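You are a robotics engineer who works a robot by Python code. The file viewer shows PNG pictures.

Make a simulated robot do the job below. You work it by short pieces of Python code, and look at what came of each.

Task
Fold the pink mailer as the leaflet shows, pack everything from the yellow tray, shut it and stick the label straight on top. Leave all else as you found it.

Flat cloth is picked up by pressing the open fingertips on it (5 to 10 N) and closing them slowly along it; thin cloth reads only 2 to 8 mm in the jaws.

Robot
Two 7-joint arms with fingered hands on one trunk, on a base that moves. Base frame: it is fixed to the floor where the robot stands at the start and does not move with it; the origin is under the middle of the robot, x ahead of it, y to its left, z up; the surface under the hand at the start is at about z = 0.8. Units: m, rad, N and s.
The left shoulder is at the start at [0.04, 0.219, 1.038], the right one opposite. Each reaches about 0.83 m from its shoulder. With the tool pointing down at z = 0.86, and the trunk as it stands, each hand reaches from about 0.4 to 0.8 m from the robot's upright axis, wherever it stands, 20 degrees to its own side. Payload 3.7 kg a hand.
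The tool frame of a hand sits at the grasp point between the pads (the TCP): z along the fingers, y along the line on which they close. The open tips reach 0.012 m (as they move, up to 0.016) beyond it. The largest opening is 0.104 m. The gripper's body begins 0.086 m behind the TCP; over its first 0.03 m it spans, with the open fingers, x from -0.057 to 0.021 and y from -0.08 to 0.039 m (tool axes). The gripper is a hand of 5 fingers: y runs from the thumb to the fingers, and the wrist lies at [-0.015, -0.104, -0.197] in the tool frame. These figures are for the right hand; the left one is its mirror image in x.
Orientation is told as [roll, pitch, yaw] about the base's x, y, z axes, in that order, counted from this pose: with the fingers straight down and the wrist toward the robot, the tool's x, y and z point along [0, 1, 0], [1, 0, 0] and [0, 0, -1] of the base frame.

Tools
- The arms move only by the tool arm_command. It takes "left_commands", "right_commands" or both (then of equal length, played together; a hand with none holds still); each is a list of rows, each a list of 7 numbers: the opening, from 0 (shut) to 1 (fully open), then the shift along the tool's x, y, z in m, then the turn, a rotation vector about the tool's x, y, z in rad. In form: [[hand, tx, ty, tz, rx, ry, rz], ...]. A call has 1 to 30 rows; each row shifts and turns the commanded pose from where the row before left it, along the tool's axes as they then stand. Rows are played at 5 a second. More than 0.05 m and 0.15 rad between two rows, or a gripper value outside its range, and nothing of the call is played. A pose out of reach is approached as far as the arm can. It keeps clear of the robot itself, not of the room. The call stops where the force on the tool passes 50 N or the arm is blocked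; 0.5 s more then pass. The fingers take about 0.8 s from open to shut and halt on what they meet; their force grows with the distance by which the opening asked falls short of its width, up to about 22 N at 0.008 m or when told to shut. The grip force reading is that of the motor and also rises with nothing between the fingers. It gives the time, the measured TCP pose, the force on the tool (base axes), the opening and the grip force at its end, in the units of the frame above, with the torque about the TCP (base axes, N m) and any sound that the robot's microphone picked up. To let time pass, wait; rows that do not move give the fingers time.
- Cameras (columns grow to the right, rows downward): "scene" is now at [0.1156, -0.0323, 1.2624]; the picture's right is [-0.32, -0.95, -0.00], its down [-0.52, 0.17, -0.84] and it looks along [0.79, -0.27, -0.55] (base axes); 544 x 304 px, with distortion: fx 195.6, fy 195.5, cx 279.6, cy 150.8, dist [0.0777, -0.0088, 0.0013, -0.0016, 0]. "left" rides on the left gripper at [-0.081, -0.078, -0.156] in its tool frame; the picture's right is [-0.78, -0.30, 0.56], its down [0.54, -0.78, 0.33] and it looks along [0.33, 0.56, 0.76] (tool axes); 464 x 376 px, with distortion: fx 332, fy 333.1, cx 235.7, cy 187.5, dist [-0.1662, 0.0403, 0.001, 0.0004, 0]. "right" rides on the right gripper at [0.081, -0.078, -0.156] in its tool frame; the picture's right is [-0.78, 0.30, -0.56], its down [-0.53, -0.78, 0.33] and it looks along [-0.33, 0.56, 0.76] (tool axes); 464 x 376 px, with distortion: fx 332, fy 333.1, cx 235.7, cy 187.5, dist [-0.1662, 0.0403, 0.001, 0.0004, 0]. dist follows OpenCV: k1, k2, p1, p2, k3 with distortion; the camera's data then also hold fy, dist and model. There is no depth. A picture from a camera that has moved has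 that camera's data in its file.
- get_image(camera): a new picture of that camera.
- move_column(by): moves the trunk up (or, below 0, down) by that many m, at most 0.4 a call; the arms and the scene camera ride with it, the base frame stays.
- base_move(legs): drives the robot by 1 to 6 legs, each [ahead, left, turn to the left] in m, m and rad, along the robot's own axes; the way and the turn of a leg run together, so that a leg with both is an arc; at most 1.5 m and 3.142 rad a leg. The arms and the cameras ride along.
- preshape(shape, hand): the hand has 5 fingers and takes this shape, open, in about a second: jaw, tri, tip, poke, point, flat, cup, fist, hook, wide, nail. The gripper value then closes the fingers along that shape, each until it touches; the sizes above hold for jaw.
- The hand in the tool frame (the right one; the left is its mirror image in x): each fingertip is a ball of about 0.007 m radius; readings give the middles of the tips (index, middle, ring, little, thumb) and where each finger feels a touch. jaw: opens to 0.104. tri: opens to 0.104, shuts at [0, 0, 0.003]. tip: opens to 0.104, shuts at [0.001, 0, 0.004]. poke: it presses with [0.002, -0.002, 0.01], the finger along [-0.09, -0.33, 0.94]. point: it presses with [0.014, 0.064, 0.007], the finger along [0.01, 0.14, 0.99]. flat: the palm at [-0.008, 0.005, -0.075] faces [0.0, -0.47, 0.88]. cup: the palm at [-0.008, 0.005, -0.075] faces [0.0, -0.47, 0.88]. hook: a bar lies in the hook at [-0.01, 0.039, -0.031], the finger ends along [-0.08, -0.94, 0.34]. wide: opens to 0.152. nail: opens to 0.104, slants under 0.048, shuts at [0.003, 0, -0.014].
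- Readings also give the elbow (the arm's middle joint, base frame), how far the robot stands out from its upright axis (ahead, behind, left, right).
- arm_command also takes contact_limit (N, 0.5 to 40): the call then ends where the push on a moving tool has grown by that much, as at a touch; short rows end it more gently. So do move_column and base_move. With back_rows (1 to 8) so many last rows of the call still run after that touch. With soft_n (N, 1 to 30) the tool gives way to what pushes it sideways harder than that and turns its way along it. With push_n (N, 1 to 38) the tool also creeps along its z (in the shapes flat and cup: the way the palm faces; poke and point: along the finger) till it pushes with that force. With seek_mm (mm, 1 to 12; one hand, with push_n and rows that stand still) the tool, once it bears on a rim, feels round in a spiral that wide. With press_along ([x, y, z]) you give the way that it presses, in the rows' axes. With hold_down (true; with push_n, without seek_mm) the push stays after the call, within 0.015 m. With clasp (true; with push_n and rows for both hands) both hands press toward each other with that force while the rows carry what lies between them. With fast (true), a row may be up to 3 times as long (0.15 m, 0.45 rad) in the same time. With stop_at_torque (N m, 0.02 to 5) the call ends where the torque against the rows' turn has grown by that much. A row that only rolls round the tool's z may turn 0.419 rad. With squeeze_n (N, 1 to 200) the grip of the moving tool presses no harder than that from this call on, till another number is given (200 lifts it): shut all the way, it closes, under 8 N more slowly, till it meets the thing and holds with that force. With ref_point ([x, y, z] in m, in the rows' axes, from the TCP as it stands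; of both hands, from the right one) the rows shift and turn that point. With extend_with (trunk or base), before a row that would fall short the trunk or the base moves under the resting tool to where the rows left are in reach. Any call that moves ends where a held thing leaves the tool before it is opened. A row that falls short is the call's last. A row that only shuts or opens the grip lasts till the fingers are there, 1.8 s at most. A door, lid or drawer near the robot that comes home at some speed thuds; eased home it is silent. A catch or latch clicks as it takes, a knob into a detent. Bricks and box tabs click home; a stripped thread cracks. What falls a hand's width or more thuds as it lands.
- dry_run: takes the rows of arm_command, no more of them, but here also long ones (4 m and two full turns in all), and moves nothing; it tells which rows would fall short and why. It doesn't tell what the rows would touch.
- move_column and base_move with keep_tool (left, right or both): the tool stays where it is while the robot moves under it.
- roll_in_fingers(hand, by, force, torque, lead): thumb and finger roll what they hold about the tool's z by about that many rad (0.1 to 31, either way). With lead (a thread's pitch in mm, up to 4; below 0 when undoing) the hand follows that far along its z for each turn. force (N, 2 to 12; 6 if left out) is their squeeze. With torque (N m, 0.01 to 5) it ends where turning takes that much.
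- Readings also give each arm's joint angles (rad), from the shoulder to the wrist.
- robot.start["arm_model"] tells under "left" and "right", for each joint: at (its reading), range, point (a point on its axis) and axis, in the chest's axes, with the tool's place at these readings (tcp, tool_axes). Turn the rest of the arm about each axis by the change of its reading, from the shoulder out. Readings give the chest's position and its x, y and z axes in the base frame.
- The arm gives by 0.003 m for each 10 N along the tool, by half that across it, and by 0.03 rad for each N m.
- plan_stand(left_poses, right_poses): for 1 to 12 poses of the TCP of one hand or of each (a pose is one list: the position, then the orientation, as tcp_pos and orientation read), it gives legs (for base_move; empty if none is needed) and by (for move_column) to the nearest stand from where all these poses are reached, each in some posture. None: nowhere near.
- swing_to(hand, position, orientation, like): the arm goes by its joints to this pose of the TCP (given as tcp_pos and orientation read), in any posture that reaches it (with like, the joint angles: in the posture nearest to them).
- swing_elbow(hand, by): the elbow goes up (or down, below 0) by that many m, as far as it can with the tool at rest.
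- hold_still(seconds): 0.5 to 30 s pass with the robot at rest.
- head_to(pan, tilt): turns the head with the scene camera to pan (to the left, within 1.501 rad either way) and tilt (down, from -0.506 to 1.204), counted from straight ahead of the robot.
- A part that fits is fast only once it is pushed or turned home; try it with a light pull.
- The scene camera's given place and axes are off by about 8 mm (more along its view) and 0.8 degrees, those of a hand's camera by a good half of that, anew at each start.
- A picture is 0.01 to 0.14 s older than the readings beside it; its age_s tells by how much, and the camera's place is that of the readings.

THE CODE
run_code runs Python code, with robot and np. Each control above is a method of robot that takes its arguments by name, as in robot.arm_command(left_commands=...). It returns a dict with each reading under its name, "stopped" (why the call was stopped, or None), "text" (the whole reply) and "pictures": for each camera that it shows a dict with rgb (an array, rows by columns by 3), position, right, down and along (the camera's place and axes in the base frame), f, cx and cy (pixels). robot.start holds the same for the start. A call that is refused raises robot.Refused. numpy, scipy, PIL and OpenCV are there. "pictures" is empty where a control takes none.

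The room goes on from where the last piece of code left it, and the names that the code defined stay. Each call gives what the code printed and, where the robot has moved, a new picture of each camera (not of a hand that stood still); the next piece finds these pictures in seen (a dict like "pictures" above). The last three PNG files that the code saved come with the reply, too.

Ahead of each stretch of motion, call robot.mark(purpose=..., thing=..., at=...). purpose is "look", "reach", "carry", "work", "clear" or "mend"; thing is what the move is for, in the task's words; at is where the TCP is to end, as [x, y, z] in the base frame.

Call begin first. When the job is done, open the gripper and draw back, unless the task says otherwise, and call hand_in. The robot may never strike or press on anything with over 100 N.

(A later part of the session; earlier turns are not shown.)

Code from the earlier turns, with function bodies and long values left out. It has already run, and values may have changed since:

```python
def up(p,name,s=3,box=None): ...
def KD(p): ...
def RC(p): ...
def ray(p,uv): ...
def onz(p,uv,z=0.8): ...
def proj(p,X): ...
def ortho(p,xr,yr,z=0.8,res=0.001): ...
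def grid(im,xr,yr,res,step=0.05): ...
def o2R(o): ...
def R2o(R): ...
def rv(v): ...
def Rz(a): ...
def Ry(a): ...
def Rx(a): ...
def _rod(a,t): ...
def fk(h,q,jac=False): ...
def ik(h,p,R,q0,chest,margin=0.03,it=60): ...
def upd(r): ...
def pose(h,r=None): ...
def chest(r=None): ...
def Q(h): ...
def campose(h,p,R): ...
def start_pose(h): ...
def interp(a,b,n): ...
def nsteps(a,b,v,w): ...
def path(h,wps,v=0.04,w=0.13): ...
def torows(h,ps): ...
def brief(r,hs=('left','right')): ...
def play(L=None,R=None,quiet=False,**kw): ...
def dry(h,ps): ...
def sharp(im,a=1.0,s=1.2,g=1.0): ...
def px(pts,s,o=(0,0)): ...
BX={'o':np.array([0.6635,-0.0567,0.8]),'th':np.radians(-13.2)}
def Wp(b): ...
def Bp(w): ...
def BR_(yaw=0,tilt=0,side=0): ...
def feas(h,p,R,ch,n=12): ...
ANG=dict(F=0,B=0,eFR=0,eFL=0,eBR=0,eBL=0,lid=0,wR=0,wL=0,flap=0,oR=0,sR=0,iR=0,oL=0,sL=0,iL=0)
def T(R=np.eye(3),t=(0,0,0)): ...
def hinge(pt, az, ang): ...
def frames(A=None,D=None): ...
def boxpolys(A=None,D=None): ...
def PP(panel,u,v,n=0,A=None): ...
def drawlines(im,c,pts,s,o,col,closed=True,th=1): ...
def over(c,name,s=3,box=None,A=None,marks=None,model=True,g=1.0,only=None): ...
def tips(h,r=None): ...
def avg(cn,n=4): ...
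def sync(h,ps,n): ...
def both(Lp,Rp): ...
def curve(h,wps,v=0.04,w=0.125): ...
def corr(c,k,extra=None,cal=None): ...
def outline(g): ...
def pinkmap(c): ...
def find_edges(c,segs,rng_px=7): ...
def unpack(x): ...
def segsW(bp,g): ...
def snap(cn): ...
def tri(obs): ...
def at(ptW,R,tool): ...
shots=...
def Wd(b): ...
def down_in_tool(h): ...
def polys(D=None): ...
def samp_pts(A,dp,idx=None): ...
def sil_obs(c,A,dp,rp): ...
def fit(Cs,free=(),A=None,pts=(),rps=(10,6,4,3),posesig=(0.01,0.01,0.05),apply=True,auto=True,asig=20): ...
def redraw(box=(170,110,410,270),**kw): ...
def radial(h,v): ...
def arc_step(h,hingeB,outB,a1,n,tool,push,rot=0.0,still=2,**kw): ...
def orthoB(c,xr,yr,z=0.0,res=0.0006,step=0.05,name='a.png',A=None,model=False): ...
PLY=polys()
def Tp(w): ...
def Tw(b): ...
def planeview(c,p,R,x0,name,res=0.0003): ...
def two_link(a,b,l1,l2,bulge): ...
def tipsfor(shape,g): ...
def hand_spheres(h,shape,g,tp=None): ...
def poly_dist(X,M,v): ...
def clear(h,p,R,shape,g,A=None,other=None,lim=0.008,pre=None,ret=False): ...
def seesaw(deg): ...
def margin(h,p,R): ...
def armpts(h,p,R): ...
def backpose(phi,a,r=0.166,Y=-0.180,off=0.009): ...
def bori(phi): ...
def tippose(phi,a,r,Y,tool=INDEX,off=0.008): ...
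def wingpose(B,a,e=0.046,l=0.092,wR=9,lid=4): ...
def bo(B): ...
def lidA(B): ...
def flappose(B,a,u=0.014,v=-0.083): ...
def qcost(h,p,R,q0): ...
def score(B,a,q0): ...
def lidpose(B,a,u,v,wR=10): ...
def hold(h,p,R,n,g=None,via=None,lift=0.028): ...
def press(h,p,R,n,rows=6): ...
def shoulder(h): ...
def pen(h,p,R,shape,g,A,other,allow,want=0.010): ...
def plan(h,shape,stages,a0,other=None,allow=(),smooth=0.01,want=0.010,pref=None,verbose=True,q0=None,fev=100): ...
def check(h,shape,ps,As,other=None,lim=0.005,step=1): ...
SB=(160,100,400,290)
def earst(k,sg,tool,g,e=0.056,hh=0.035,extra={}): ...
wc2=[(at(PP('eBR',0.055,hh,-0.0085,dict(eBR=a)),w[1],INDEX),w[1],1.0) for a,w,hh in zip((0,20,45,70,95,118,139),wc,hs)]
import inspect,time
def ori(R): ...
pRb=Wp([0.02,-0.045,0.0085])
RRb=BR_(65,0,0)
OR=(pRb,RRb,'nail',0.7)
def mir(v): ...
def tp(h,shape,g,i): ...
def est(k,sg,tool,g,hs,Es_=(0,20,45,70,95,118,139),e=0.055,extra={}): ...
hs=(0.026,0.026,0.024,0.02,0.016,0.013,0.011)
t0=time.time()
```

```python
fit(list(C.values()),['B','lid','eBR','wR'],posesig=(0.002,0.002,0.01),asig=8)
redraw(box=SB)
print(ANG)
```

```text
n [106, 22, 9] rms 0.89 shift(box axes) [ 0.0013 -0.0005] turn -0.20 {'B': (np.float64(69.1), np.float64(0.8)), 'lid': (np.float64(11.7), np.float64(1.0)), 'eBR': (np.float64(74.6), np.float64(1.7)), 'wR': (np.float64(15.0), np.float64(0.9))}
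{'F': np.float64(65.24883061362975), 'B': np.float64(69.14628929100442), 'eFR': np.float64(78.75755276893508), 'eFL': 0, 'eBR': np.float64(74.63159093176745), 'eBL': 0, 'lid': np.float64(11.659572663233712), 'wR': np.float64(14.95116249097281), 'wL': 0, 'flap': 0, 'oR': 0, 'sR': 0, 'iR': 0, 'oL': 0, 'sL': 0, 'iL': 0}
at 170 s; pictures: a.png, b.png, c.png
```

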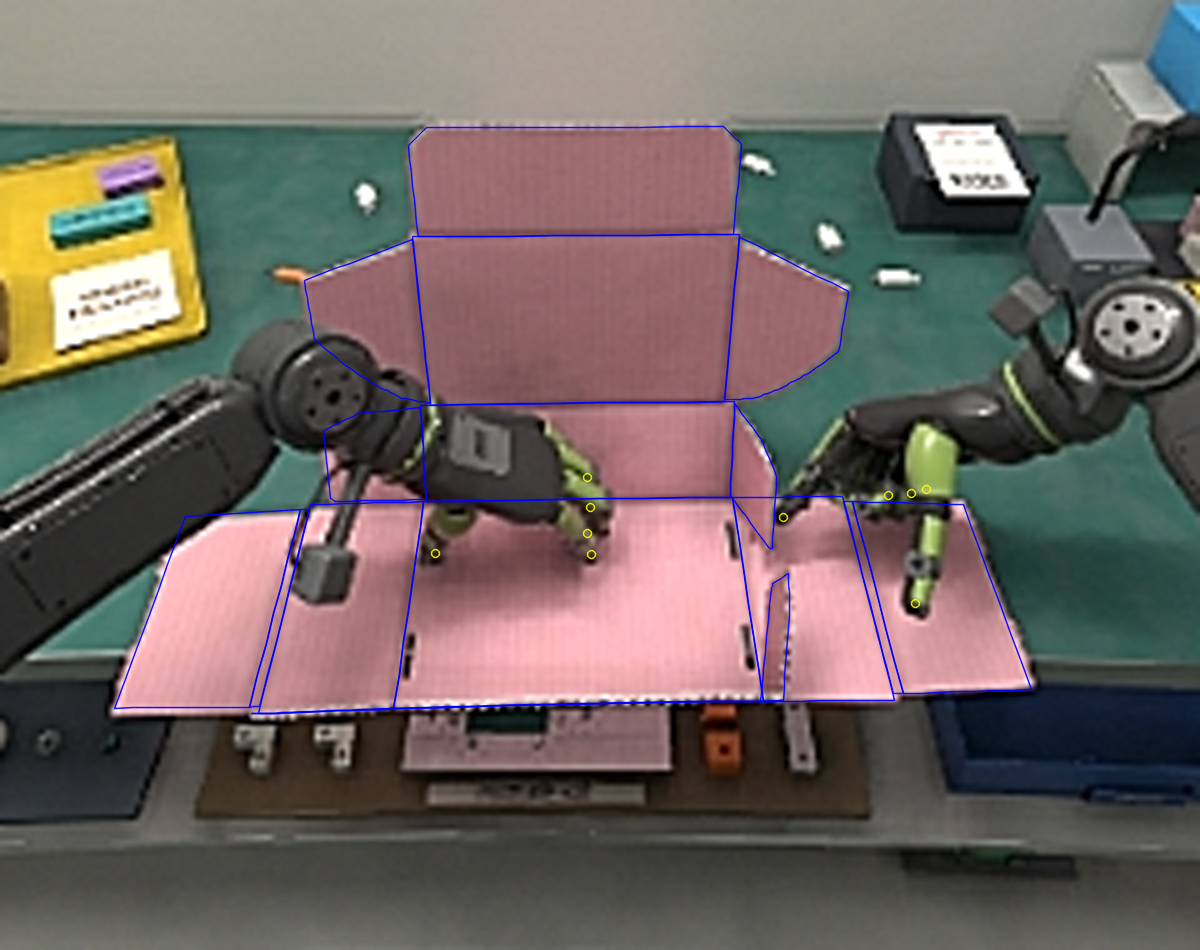

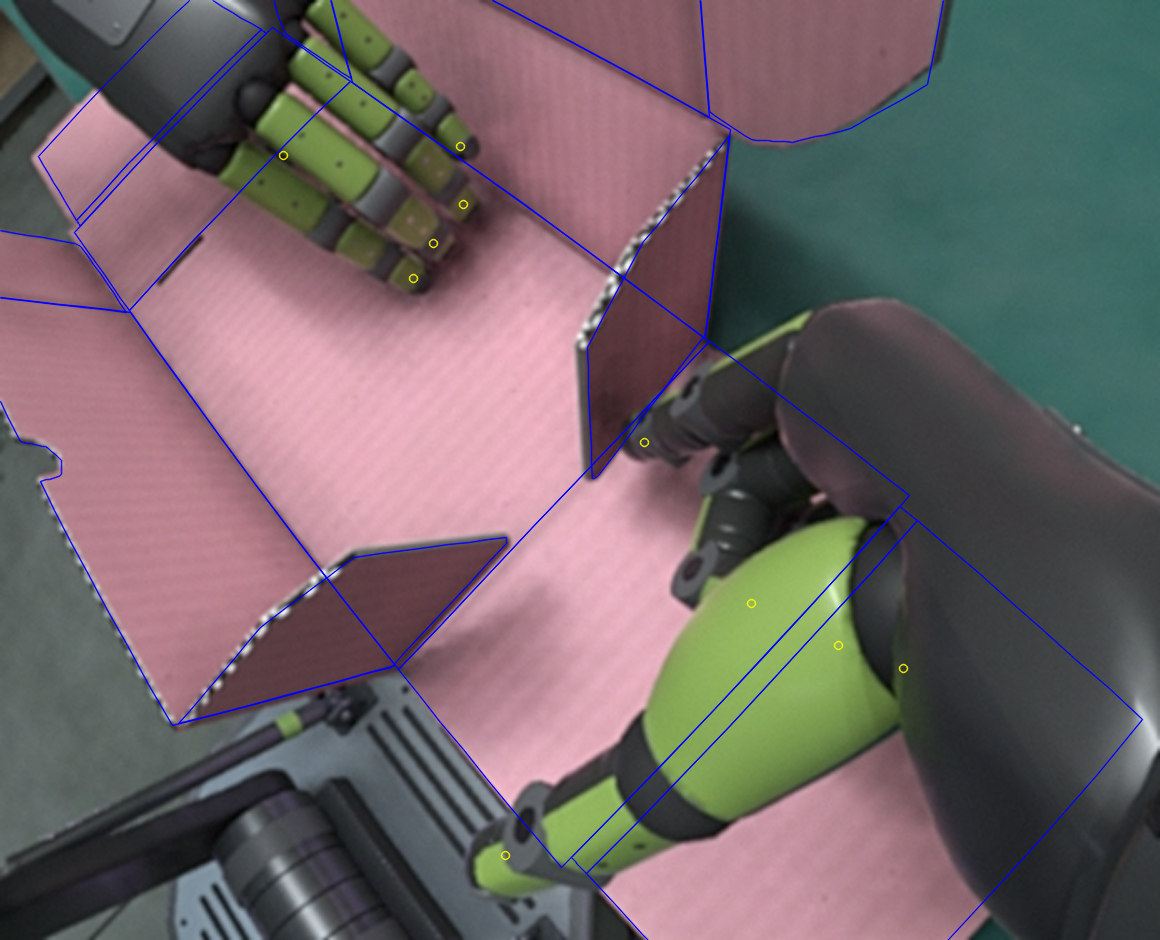

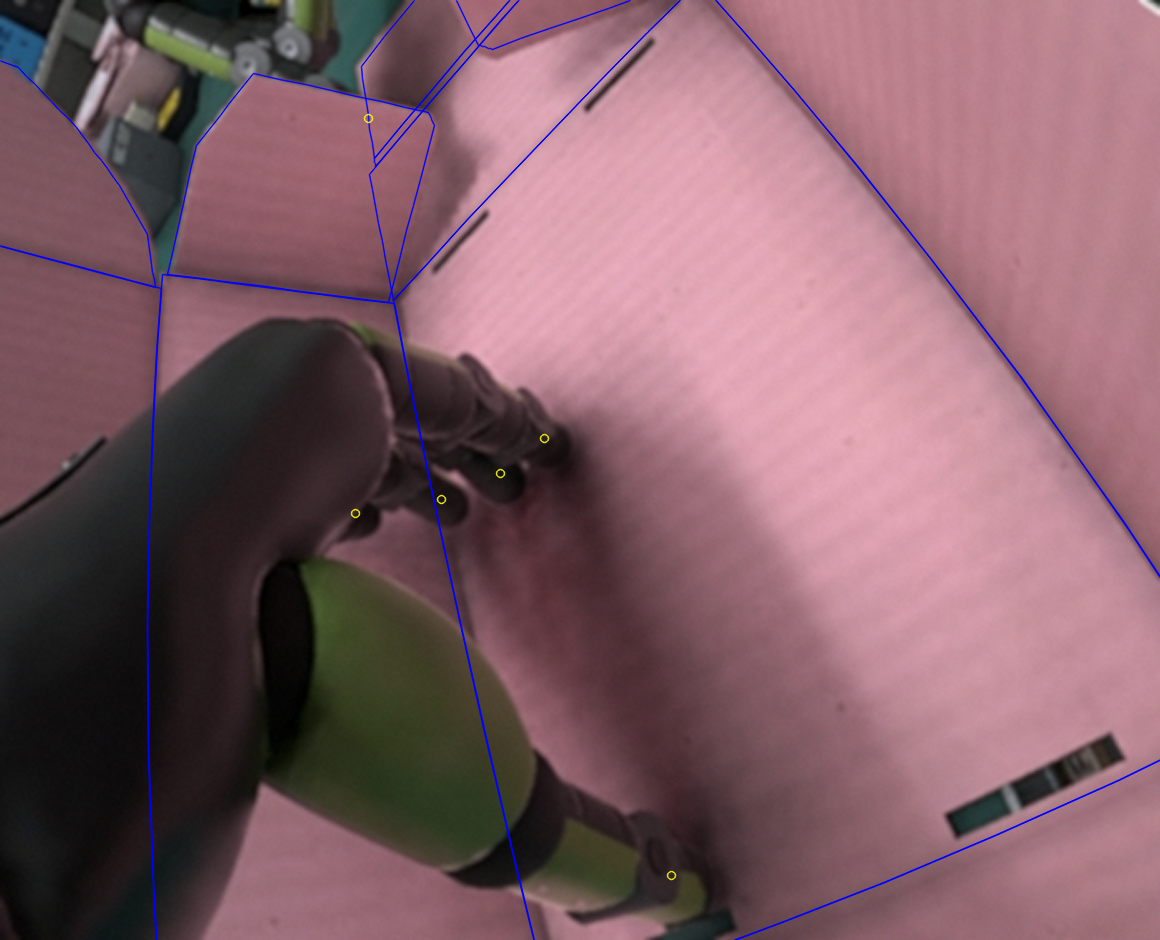

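```python
pRb=Wp([0.02,-0.045,0.0085]); RRb=BR_(65,0,0); OR=(pRb,RRb,'nail',0.7)
TL=tp('left','jaw',1,4); IL=tp('left','jaw',1,0)
Fs=(66,74,76,74,72,69,67); Ea=(0,20,45,70,95,118,139); hs=(0.026,0.026,0.024,0.02,0.016,0.013,0.011)
st=[({'eFL':a,'F':f},PP('eFL',0.055,hh,-0.0085,{'eFL':a,'F':f}),TL,1.0) for a,f,hh in zip(Ea,Fs,hs)]
wf=plan('left','jaw',st,(-10,40,-5),other=OR,allow=[('thumb3','eFL',-0.002),('thumb2','eFL',0.002),('thumb3','base',0.003),('thumb3','oL',0.003),('thumb3','table',0.003)],want=0.008,fev=60)
R0f=wf[0][1]; pre=at(PP('eFL',0.055,0.03,-0.0085-0.014),R0f,TL)
pL,RL=pose('left'); pR,RR=pose('right')
Lw=[(pL+[0,0,0.05],RL,0.9),(Wp([0.0,0.10,0.14]),BR_(-60,12,4),1.0),(Wp([-0.07,0.16,0.16]),BR_(-28,32,-2),1.0),(pre+Wd([-0.03,0,0.03]),R0f,1.0),(pre,R0f,1.0)]
Lp=curve('left',Lw)
Rw=[(pR+Wd([-0.005,-0.01,0.05]),BR_(36,-17,42),1.0),(Wp([0.0,-0.14,0.145]),BR_(48,-8,22),0.8),(Wp([0.012,-0.065,0.125]),BR_(62,0,3),0.7),(pRb+[0,0,0.06],RRb,0.7),(pRb+[0,0,0.02],RRb,0.7)]
Rp=curve('right',Rw)
Lp,Rp=both(Lp,Rp); print(len(Lp))
for i in range(len(Lp)):
    a=clear('left',*Lp[i][:2],'jaw',Lp[i][2],other=(Rp[i][0],Rp[i][1],'nail',Rp[i][2]),lim=0.01); b=clear('right',*Rp[i][:2],'nail',Rp[i][2],lim=0.01)
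    if a or b: print(i,'L',a,'| R',b)
dry('left',Lp+[(w[0],w[1],1.0) for w in wf]); dry('right',Rp)
```

```text
0 [-10.  43.  -5.] ik 0.000 thumb3/eFL- 0, thumb2/eFL- 2
1 [-10.  43.  -5.] ik 0.000 thumb3/eFL- 0, thumb2/eFL- 7
2 [-10.  43.  -5.] ik 0.000 thumb3/eFL- 0, thumb2/eFL- 7
3 [-11.  43.  -7.] ik 0.000 thumb3/eFL- 0, thumb2/eFL- 6, thumb1/eFL- 8
4 [-12.  43. -12.] ik 0.000 thumb3/eFL- 0, thumb2/eFL- 5, thumb1/eFL- 8
5 [-13.  42. -16.] ik 0.000 thumb3/eFL- 0, thumb2/eFL- 4
6 [-14.  40. -17.] ik 0.000 thumb3/eFL- 0, thumb2/eFL- 3
15
0 L  | R index3/eBR- 5
left every row is in reach
left fingertips at the last pose, as now bent (base frame): [[0.529, 0.024, 0.891], [0.537, 0.037, 0.888], [0.548, 0.052, 0.888], [0.549, 0.073, 0.896], [0.456, 0.068, 0.821]]
right every row is in reach
right fingertips at the last pose, as now bent (base frame): [[0.521, -0.024, 0.827], [0.493, -0.076, 0.878], [0.504, -0.088, 0.886], [0.513, -0.096, 0.892], [0.453, -0.114, 0.83]]
at 172 s; pictures: scene
```

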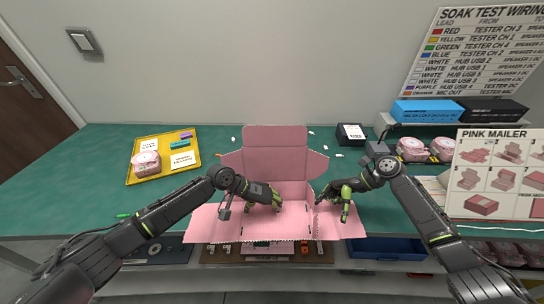

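```python
robot.mark(purpose='reach',thing='front-left ear of the pink mailer (right hand to hold its base)',at=pre.tolist())
r=play(L=Lp,R=Rp)
if not r['stopped']:
    r=press('right',pRb,RRb,20); brief(r)
shots()
```

```text
off left [-0.0003  0.0028 -0.0087] 0.022
t 176.4 stopped: None
  left [0.4467 0.1566 0.8544] [-0.062 -0.734 -0.413] F [0.1, -0.4, -0.2] T [-0.02, 0.01, -0.04] w 0.1034 ff 0.0
  right [ 0.4893 -0.0673  0.8316] [0.003 0.009 0.917] F [-0.5, 0.4, -0.4] T [-0.01, 0.0, 0.02] w 0.0732 ff 0.2
  > left joints allow a turn about the tool's z of: [1.047, -0.524]
  > right joints allow a turn about the tool's z of: [1.92, -2.443]
t 179.1 stopped: None
  right [ 0.4877 -0.0661  0.8128] [-0.007 -0.008  0.924] F [-4.4, -2.5, 21.2] T [-0.17, 0.23, 0.03] w 0.0777 ff 3.6
  > left_mean force: [0.02, 0.02, 0.1]
  > right_mean force: [-2.08, -0.83, 18.11]
  > right_still pressing with: 20
  > right_touch: [[0.0036, 0.0476, 0.012], -, -, -, [0.0048, -0.051, 0.0113]]
  > right joints allow a turn about the tool's z of: [1.745, -1.92]
t 179.1 stopped: None
  left [0.4437 0.1586 0.8562] [-0.062 -0.734 -0.413] F [0.1, -0.3, -0.7] T [-0.03, 0.02, 0.02] w 0.1034 ff 0.2
  right [ 0.4877 -0.0661  0.8128] [-0.007 -0.008  0.924] F [-4.4, -2.5, 21.2] T [-0.17, 0.23, 0.03] w 0.0777 ff 3.6
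  > left_mean force: [0.02, 0.02, 0.1]
  > right_mean force: [-2.08, -0.83, 18.11]
  > right_still pressing with: 20
  > right_touch: [[0.0036, 0.0476, 0.012], -, -, -, [0.0048, -0.051, 0.0113]]
  > right joints allow a turn about the tool's z of: [1.745, -1.92]
at 179 s; pictures: scene, right, left, a.png, b.png, c.png
```

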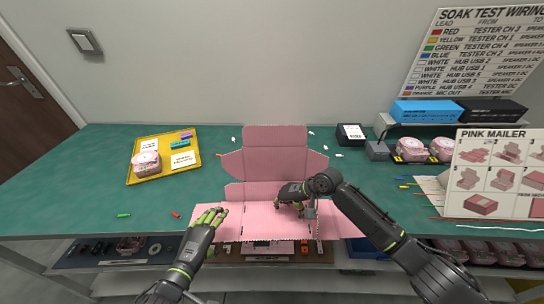

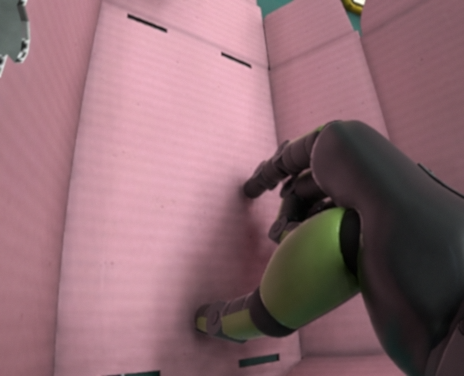

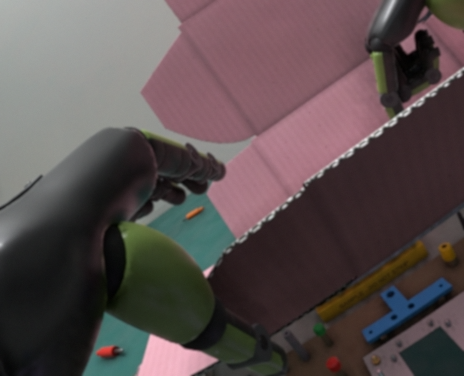

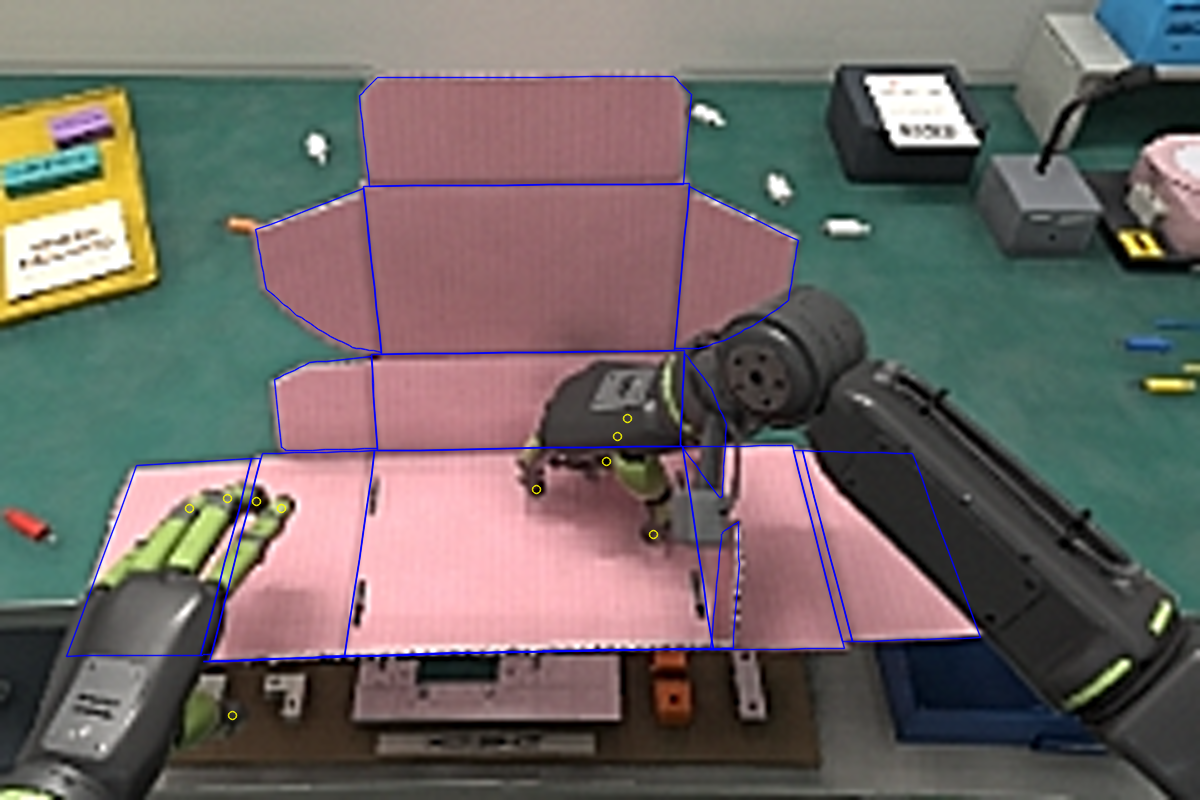

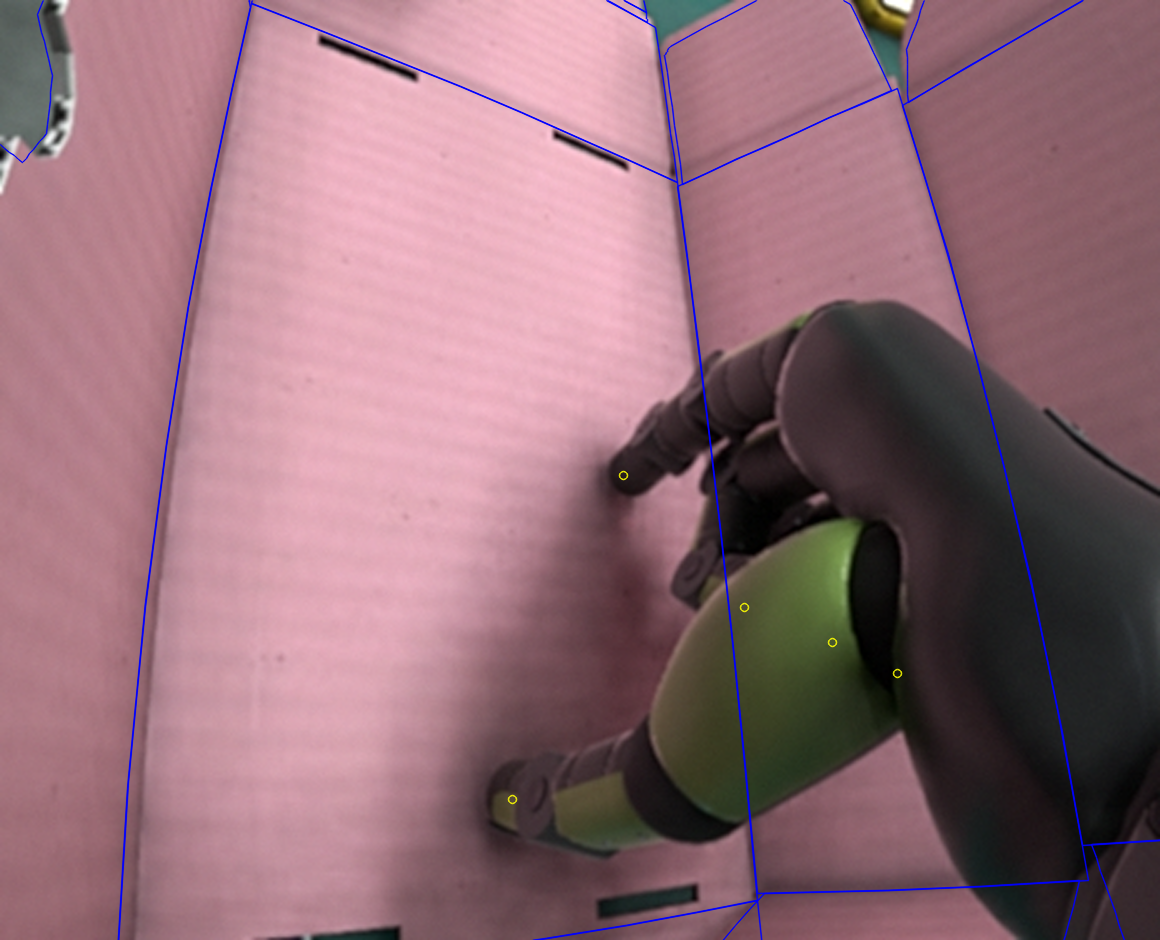

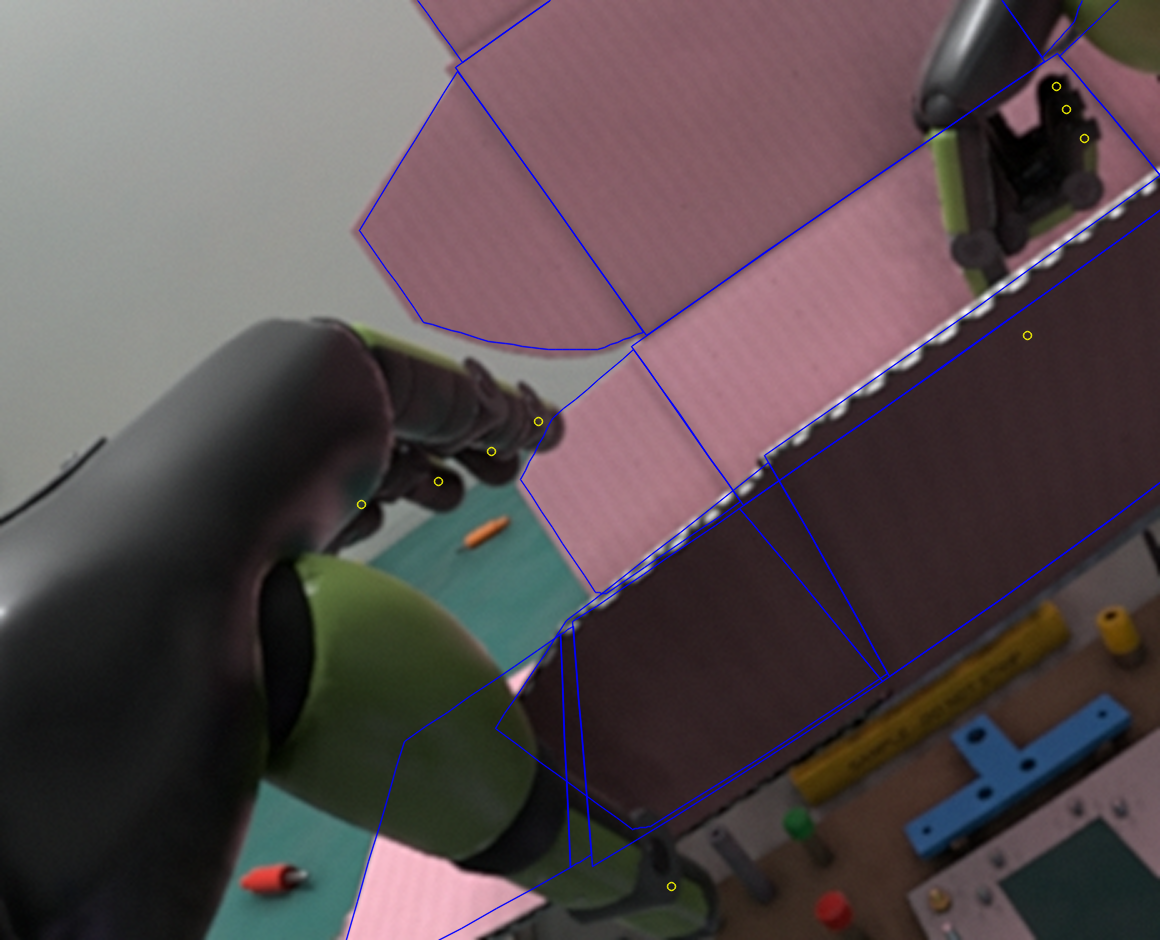

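```python
robot.mark(purpose='work',thing='front-left ear of the pink mailer',at=wf[-1][0].tolist())
ps=curve('left',[(w[0],w[1],1.0) for w in wf],v=0.016)
print(len(ps))
r=play(L=ps)
shots(A={'eFL':137,'F':67})
```

```text
11
  off left [ 0.0021 -0.0027 -0.0019] 0.007
t 182.6 stopped: None
  left [0.4971 0.0453 0.8682] [-0.304 -0.705 -0.45 ] F [-0.1, 0.6, 0.0] T [0.01, 0.04, -0.02] w 0.0927 ff 0.0
  > left_touch: [-, -, -, -, [-0.0095, -0.0607, -0.0204]]
  > right_still pressing with: 20
  > right_touch: [[0.0028, 0.0408, 0.0112], -, -, -, [0.0055, -0.0442, 0.0106]]
  > left joints allow a turn about the tool's z of: [5.236, -0.698]
at 183 s; pictures: scene, right, left, a.png, b.png, c.png
```

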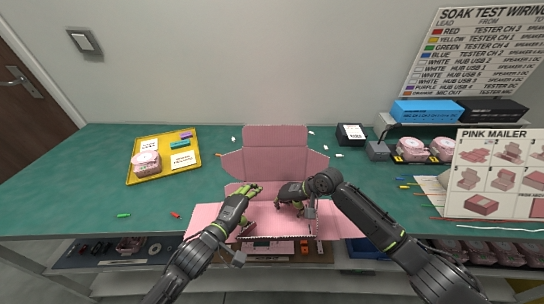

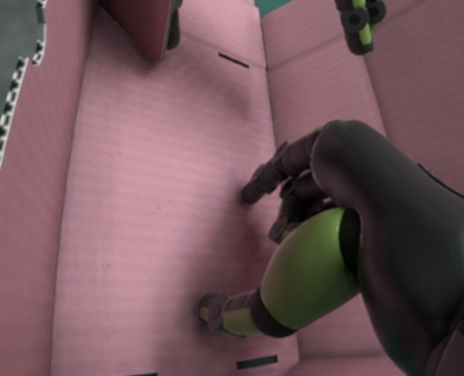

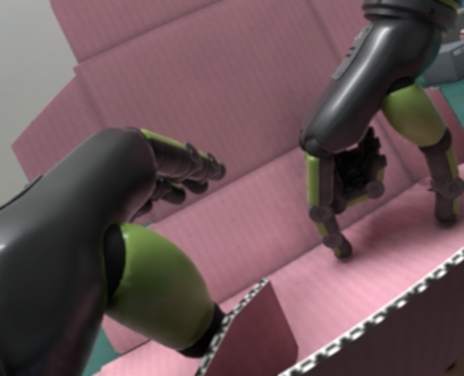

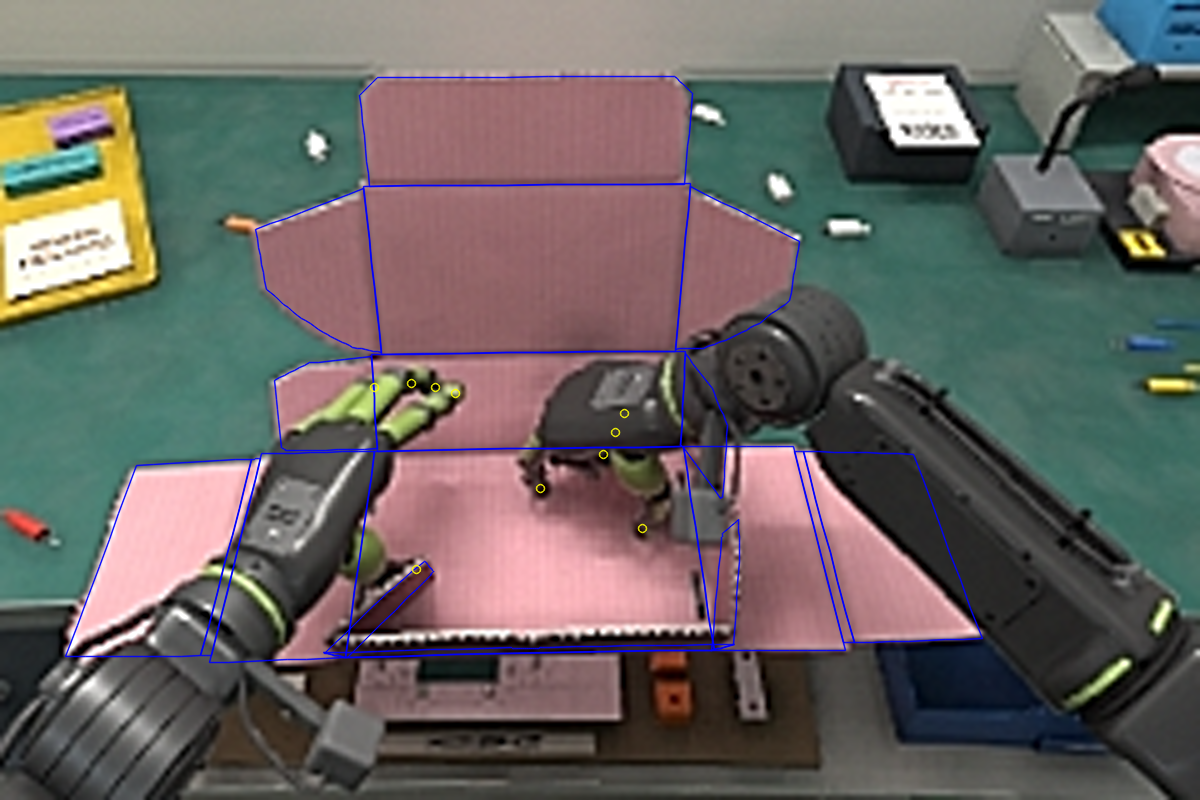

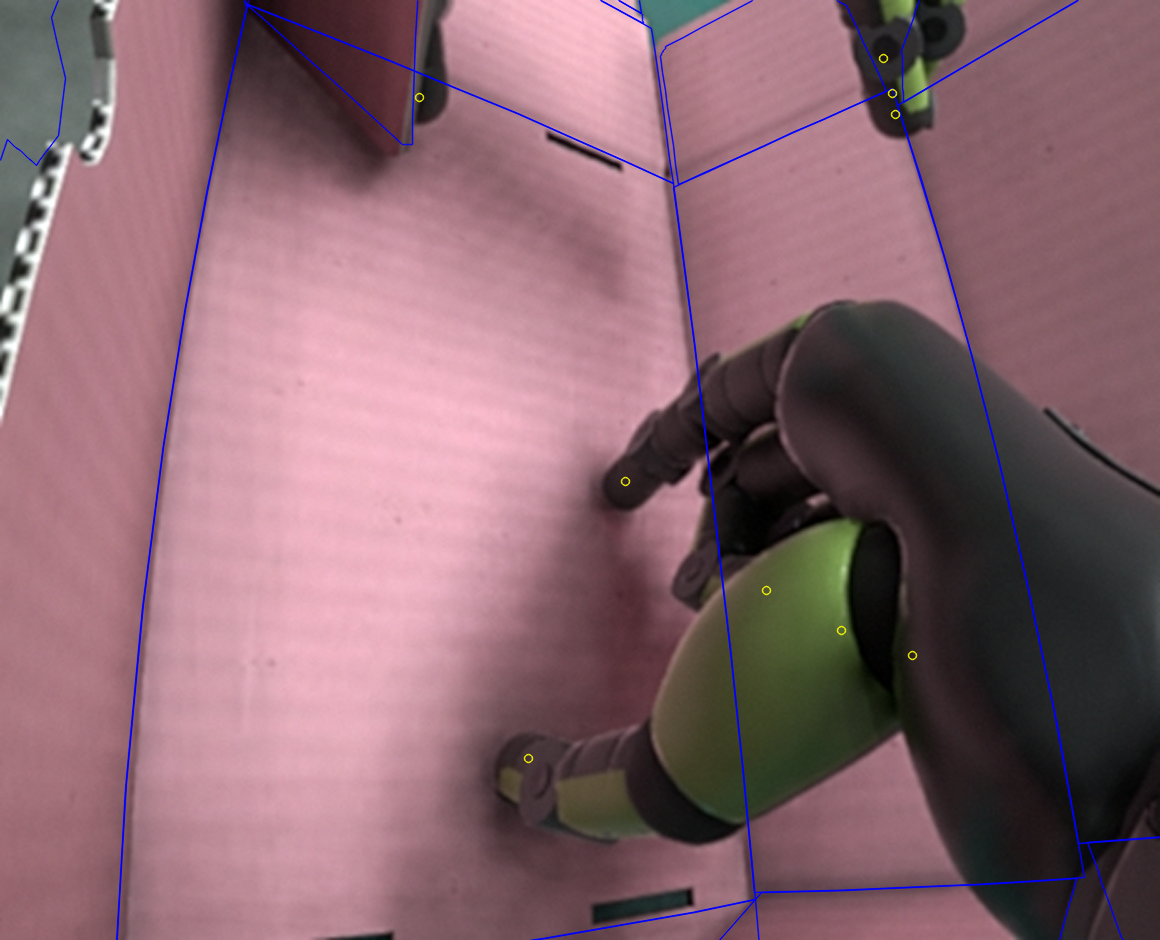

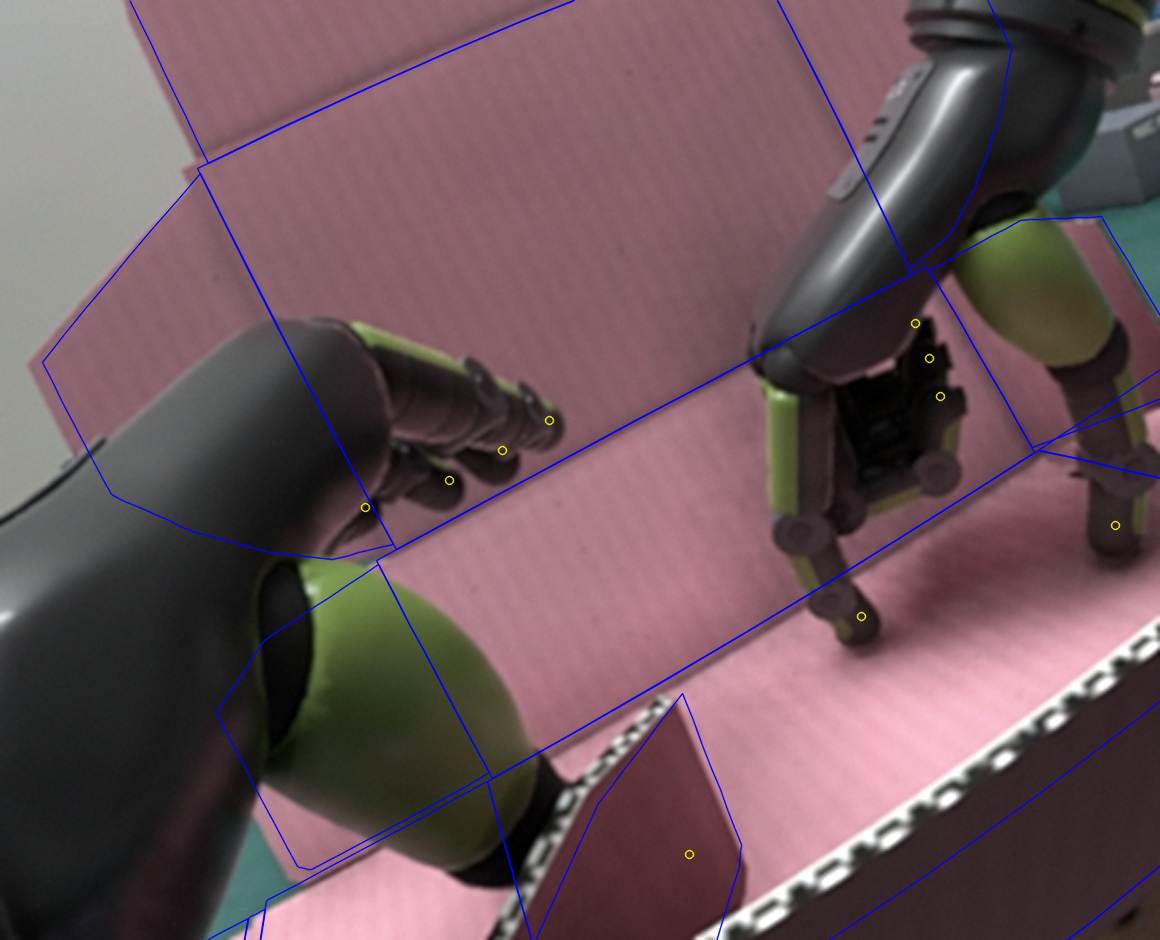

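```python
ANG['eFL']=77; ANG['F']=73
OR=(*pose('right'),'nail',0.7)
Bs=(69,73,76,76,75,74,73); hs=(0.052,0.05,0.042,0.03,0.02,0.014,0.012)
st=[({'eBL':a,'B':f},PP('eBL',0.055,-hh,-0.0085,{'eBL':a,'B':f}),IL,1.0) for a,f,hh in zip(Ea,Bs,hs)]
AL=[('index3','eBL',-0.002),('index2','eBL',0.001),('index1','eBL',0.002),('middle','eBL',0.001),('ring','eBL',0.002),('index3','base',0.003),('index3','oL',0.003),('index3','table',0.003),('middle3','base',0.003),('middle3','oL',0.003),('middle3','table',0.003)]
wb=plan('left','jaw',st,(-25,-15,-20),other=OR,allow=AL,want=0.008,fev=90,pref=[(-20,-5,-20)]*7,smooth=0.006)
for w in wb: print(Bp(w[0]).round(3),margin('left',w[0],w[1]))
```

```text
0 [-29. -33. -30.] ik 0.000 index2/eBL- -0, index3/eBL- 1, middle3/eBL- 6, middle2/eBL- 6
1 [-27. -25. -29.] ik 0.000 index3/eBL- 1, index2/eBL- 1
2 [-24. -17. -25.] ik 0.000 index3/eBL- 1, index2/eBL- 2
3 [-23. -13. -24.] ik 0.000 index3/eBL- 1, index2/eBL- 4
4 [-23. -10. -23.] ik 0.000 index3/eBL- 1, index2/eBL- 7
5 [-22.  -8. -22.] ik 0.000 index3/eBL- 1
6 [-33.  -1. -20.] ik 0.000 index3/eBL- 1, middle3/eBL- 2, ring3/eBL- 3, ring3/base+ 8, thumb1/eFL- 8, little3/eBL- 8
[0.063 0.2   0.078] 0.44
[0.036 0.199 0.077] 0.59
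[0.006 0.189 0.067] 0.78
[-0.014  0.17   0.056] 0.75
[-0.023  0.147  0.046] 0.68
[-0.022  0.124  0.039] 0.66
[-0.007  0.117  0.027] 0.76
at 183 s; pictures: none, as the robot has not moved
```

```python
oris=[(-27,-26,-29),(-26,-23,-28),(-24,-17,-25),(-23,-13,-24),(-23,-11,-23),(-23,-9,-22),(-27,-6,-22)]
wb=[(at(s[1],BR_(*o),IL),BR_(*o),1.0) for s,o in zip(st,oris)]
for s,w in zip(st,wb): print(clear('left',w[0],w[1],'jaw',1.0,A=s[0],other=OR,lim=0.008))
Ra=BR_(*oris[0])
preb=at(PP('eBL',0.058,-0.05,-0.0085-0.012),Ra,IL)
Lw=[wf[5],wf[4],wf[3],(wf[3][0]+Wd([0.02,0.04,0.015]),BR_(-15,25,-12),1.0),(at(Wp([0.095,0.222,0.07]),BR_(-22,-5,-23),IL),BR_(-22,-5,-23),1.0),(at(Wp([0.118,0.2,0.05]),BR_(-26,-21,-28),IL),BR_(-26,-21,-28),1.0),(preb,Ra,1.0)]
Lp=curve('left',Lw,v=0.028); print(len(Lp),Bp(preb+Ra@IL))
for i,q in enumerate(Lp):
    s=clear('left',q[0],q[1],'jaw',1.0,other=OR,lim=0.009)
    if s: print(i,s)
dry('left',Lp+wb)
```

```text
index2/eBL- -2, index3/eBL- -1, middle2/eBL- 5, middle3/eBL- 6
index2/eBL- 0, index3/eBL- 1
index3/eBL- 1, index2/eBL- 2
index3/eBL- 1, index2/eBL- 4
index3/eBL- 1, index2/eBL- 7
index3/eBL- 1
index3/eBL- 1, middle3/eBL- 4, thumb2/eFL- 4, thumb1/eFL- 6, ring3/base+ 7, ring3/eBL- 7
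14 [0.1129 0.1725 0.0404]
0 thumb1/eFL+ -3, thumb2/eFL+ 0
1 thumb3/eFL- -8, thumb3/eFL+ -7, thumb2/eFL- -3, thumb1/eFL- 1
left every row is in reach
left fingertips at the last pose, as now bent (base frame): [[0.533, 0.05, 0.827], [0.542, 0.062, 0.819], [0.553, 0.075, 0.817], [0.564, 0.093, 0.828], [0.449, 0.125, 0.838]]
at 185 s; pictures: scene
```

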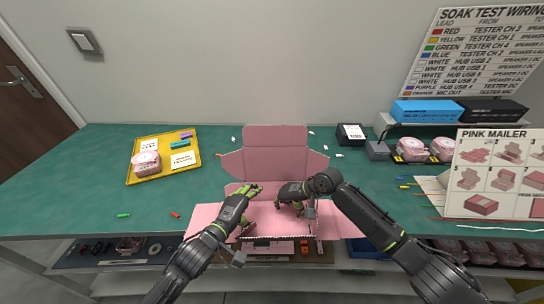

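```python
robot.mark(purpose='reach',thing='back-left ear of the pink mailer',at=preb.tolist())
r=play(L=Lp)
shots()
```

```text
t 188.7 stopped: None
  left [0.5888 0.1648 0.868 ] [-0.514  0.462 -0.69 ] F [1.3, -0.8, 0.0] T [0.0, 0.03, 0.02] w 0.1018 ff 0.2
  > right_still pressing with: 20
  > right_touch: [[0.0038, 0.0426, 0.0118], -, -, -, [0.0042, -0.0456, 0.0105]]
  > left joints allow a turn about the tool's z of: [0.698, -1.745]
at 189 s; pictures: scene, left, a.png, b.png, c.png
```

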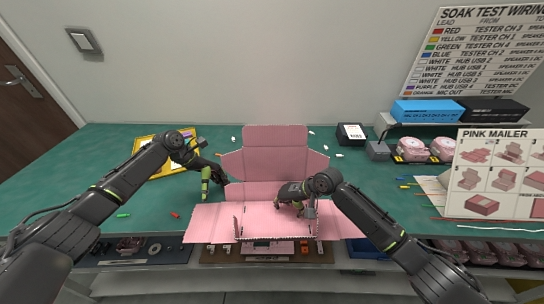

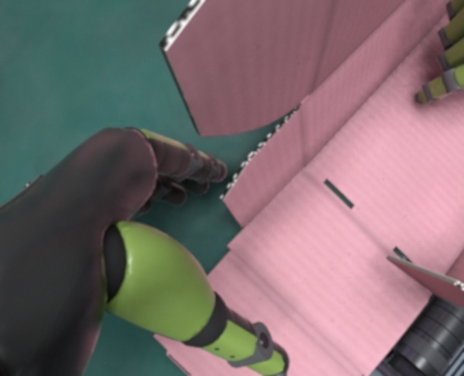

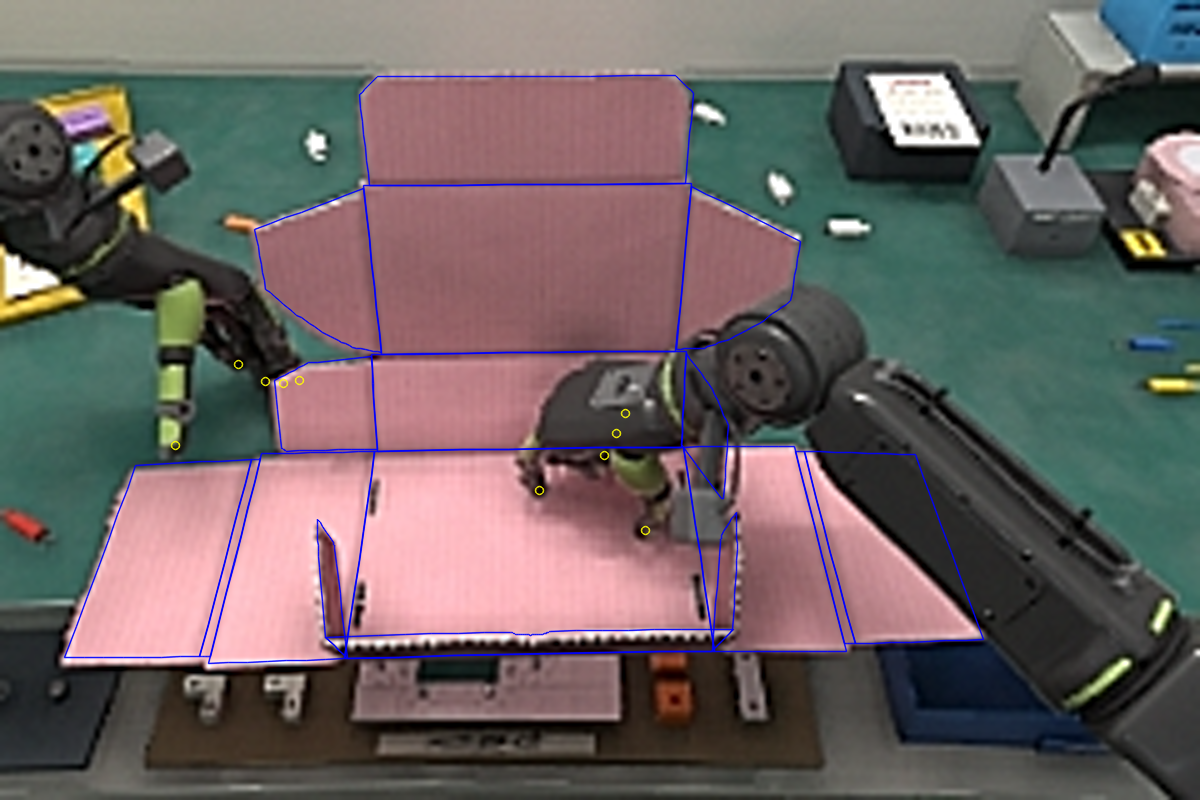

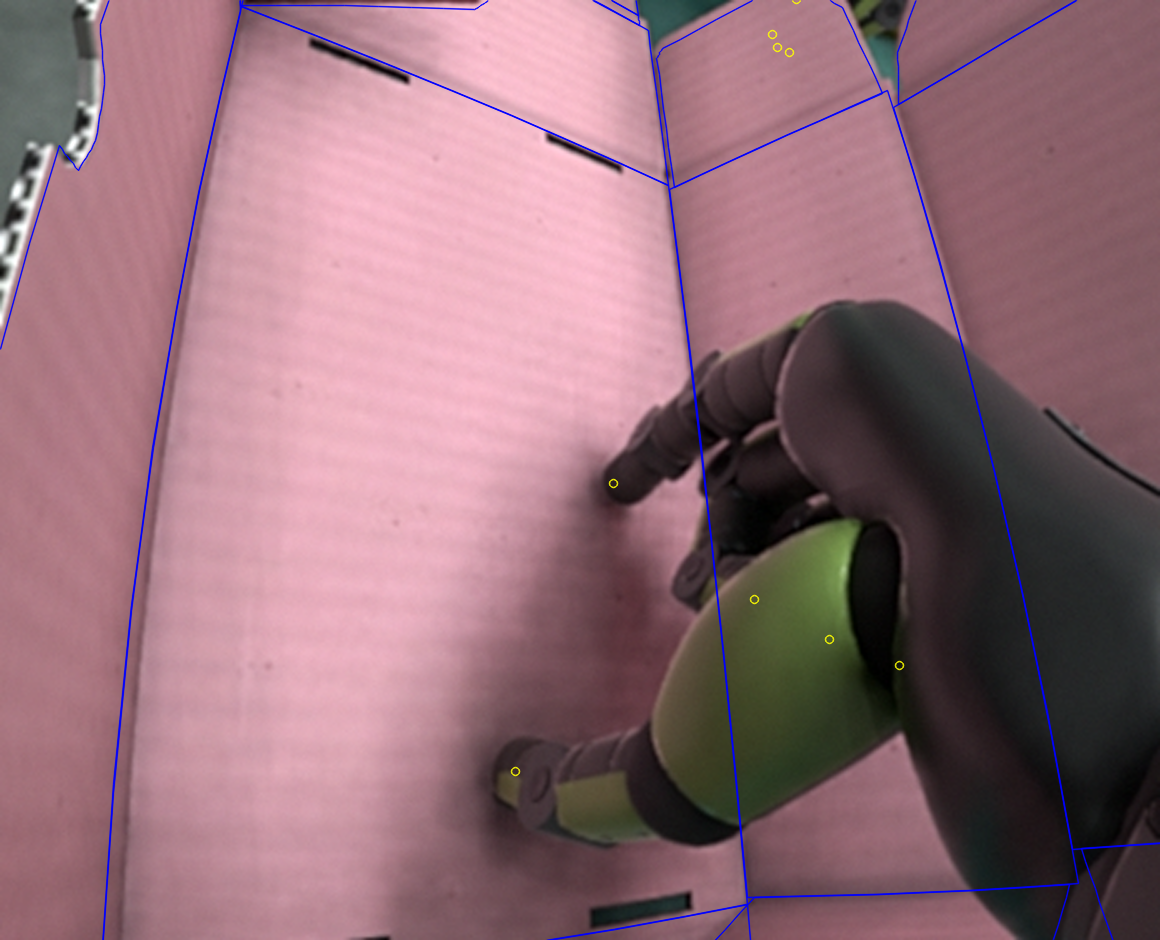

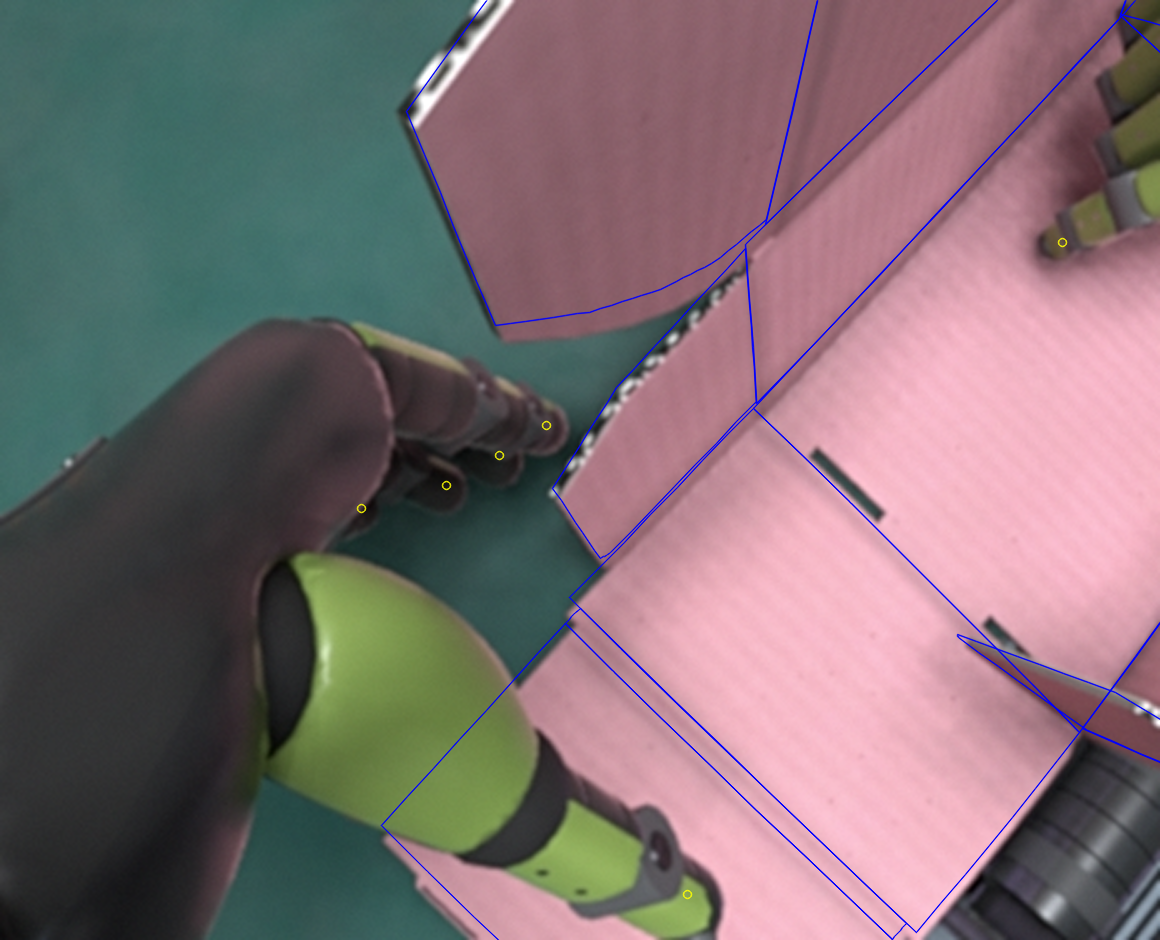

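```python
BX['o']=BX['o']+Wd([-0.001,0,0])
robot.mark(purpose='work',thing='back-left ear of the pink mailer',at=wb[-1][0].tolist())
ps=curve('left',wb,v=0.016); print(len(ps))
r=play(L=ps)
shots(A={'eBL':137,'B':73})
```

```text
11
t 191.3 stopped: None
  left [0.4933 0.0914 0.8324] [-0.377  0.101 -0.675] F [-1.2, 0.9, 1.0] T [0.02, -0.07, 0.04] w 0.0979 ff 0.0
  > left_touch: [-, [0.0105, 0.0723, -0.0098], -, -, -]
  > right_still pressing with: 20
  > right_touch: [[0.0041, 0.0427, 0.0117], -, -, -, [0.0037, -0.045, 0.0116]]
  > left joints allow a turn about the tool's z of: [2.967, -2.793]
at 191 s; pictures: scene, left, a.png, b.png, c.png
```

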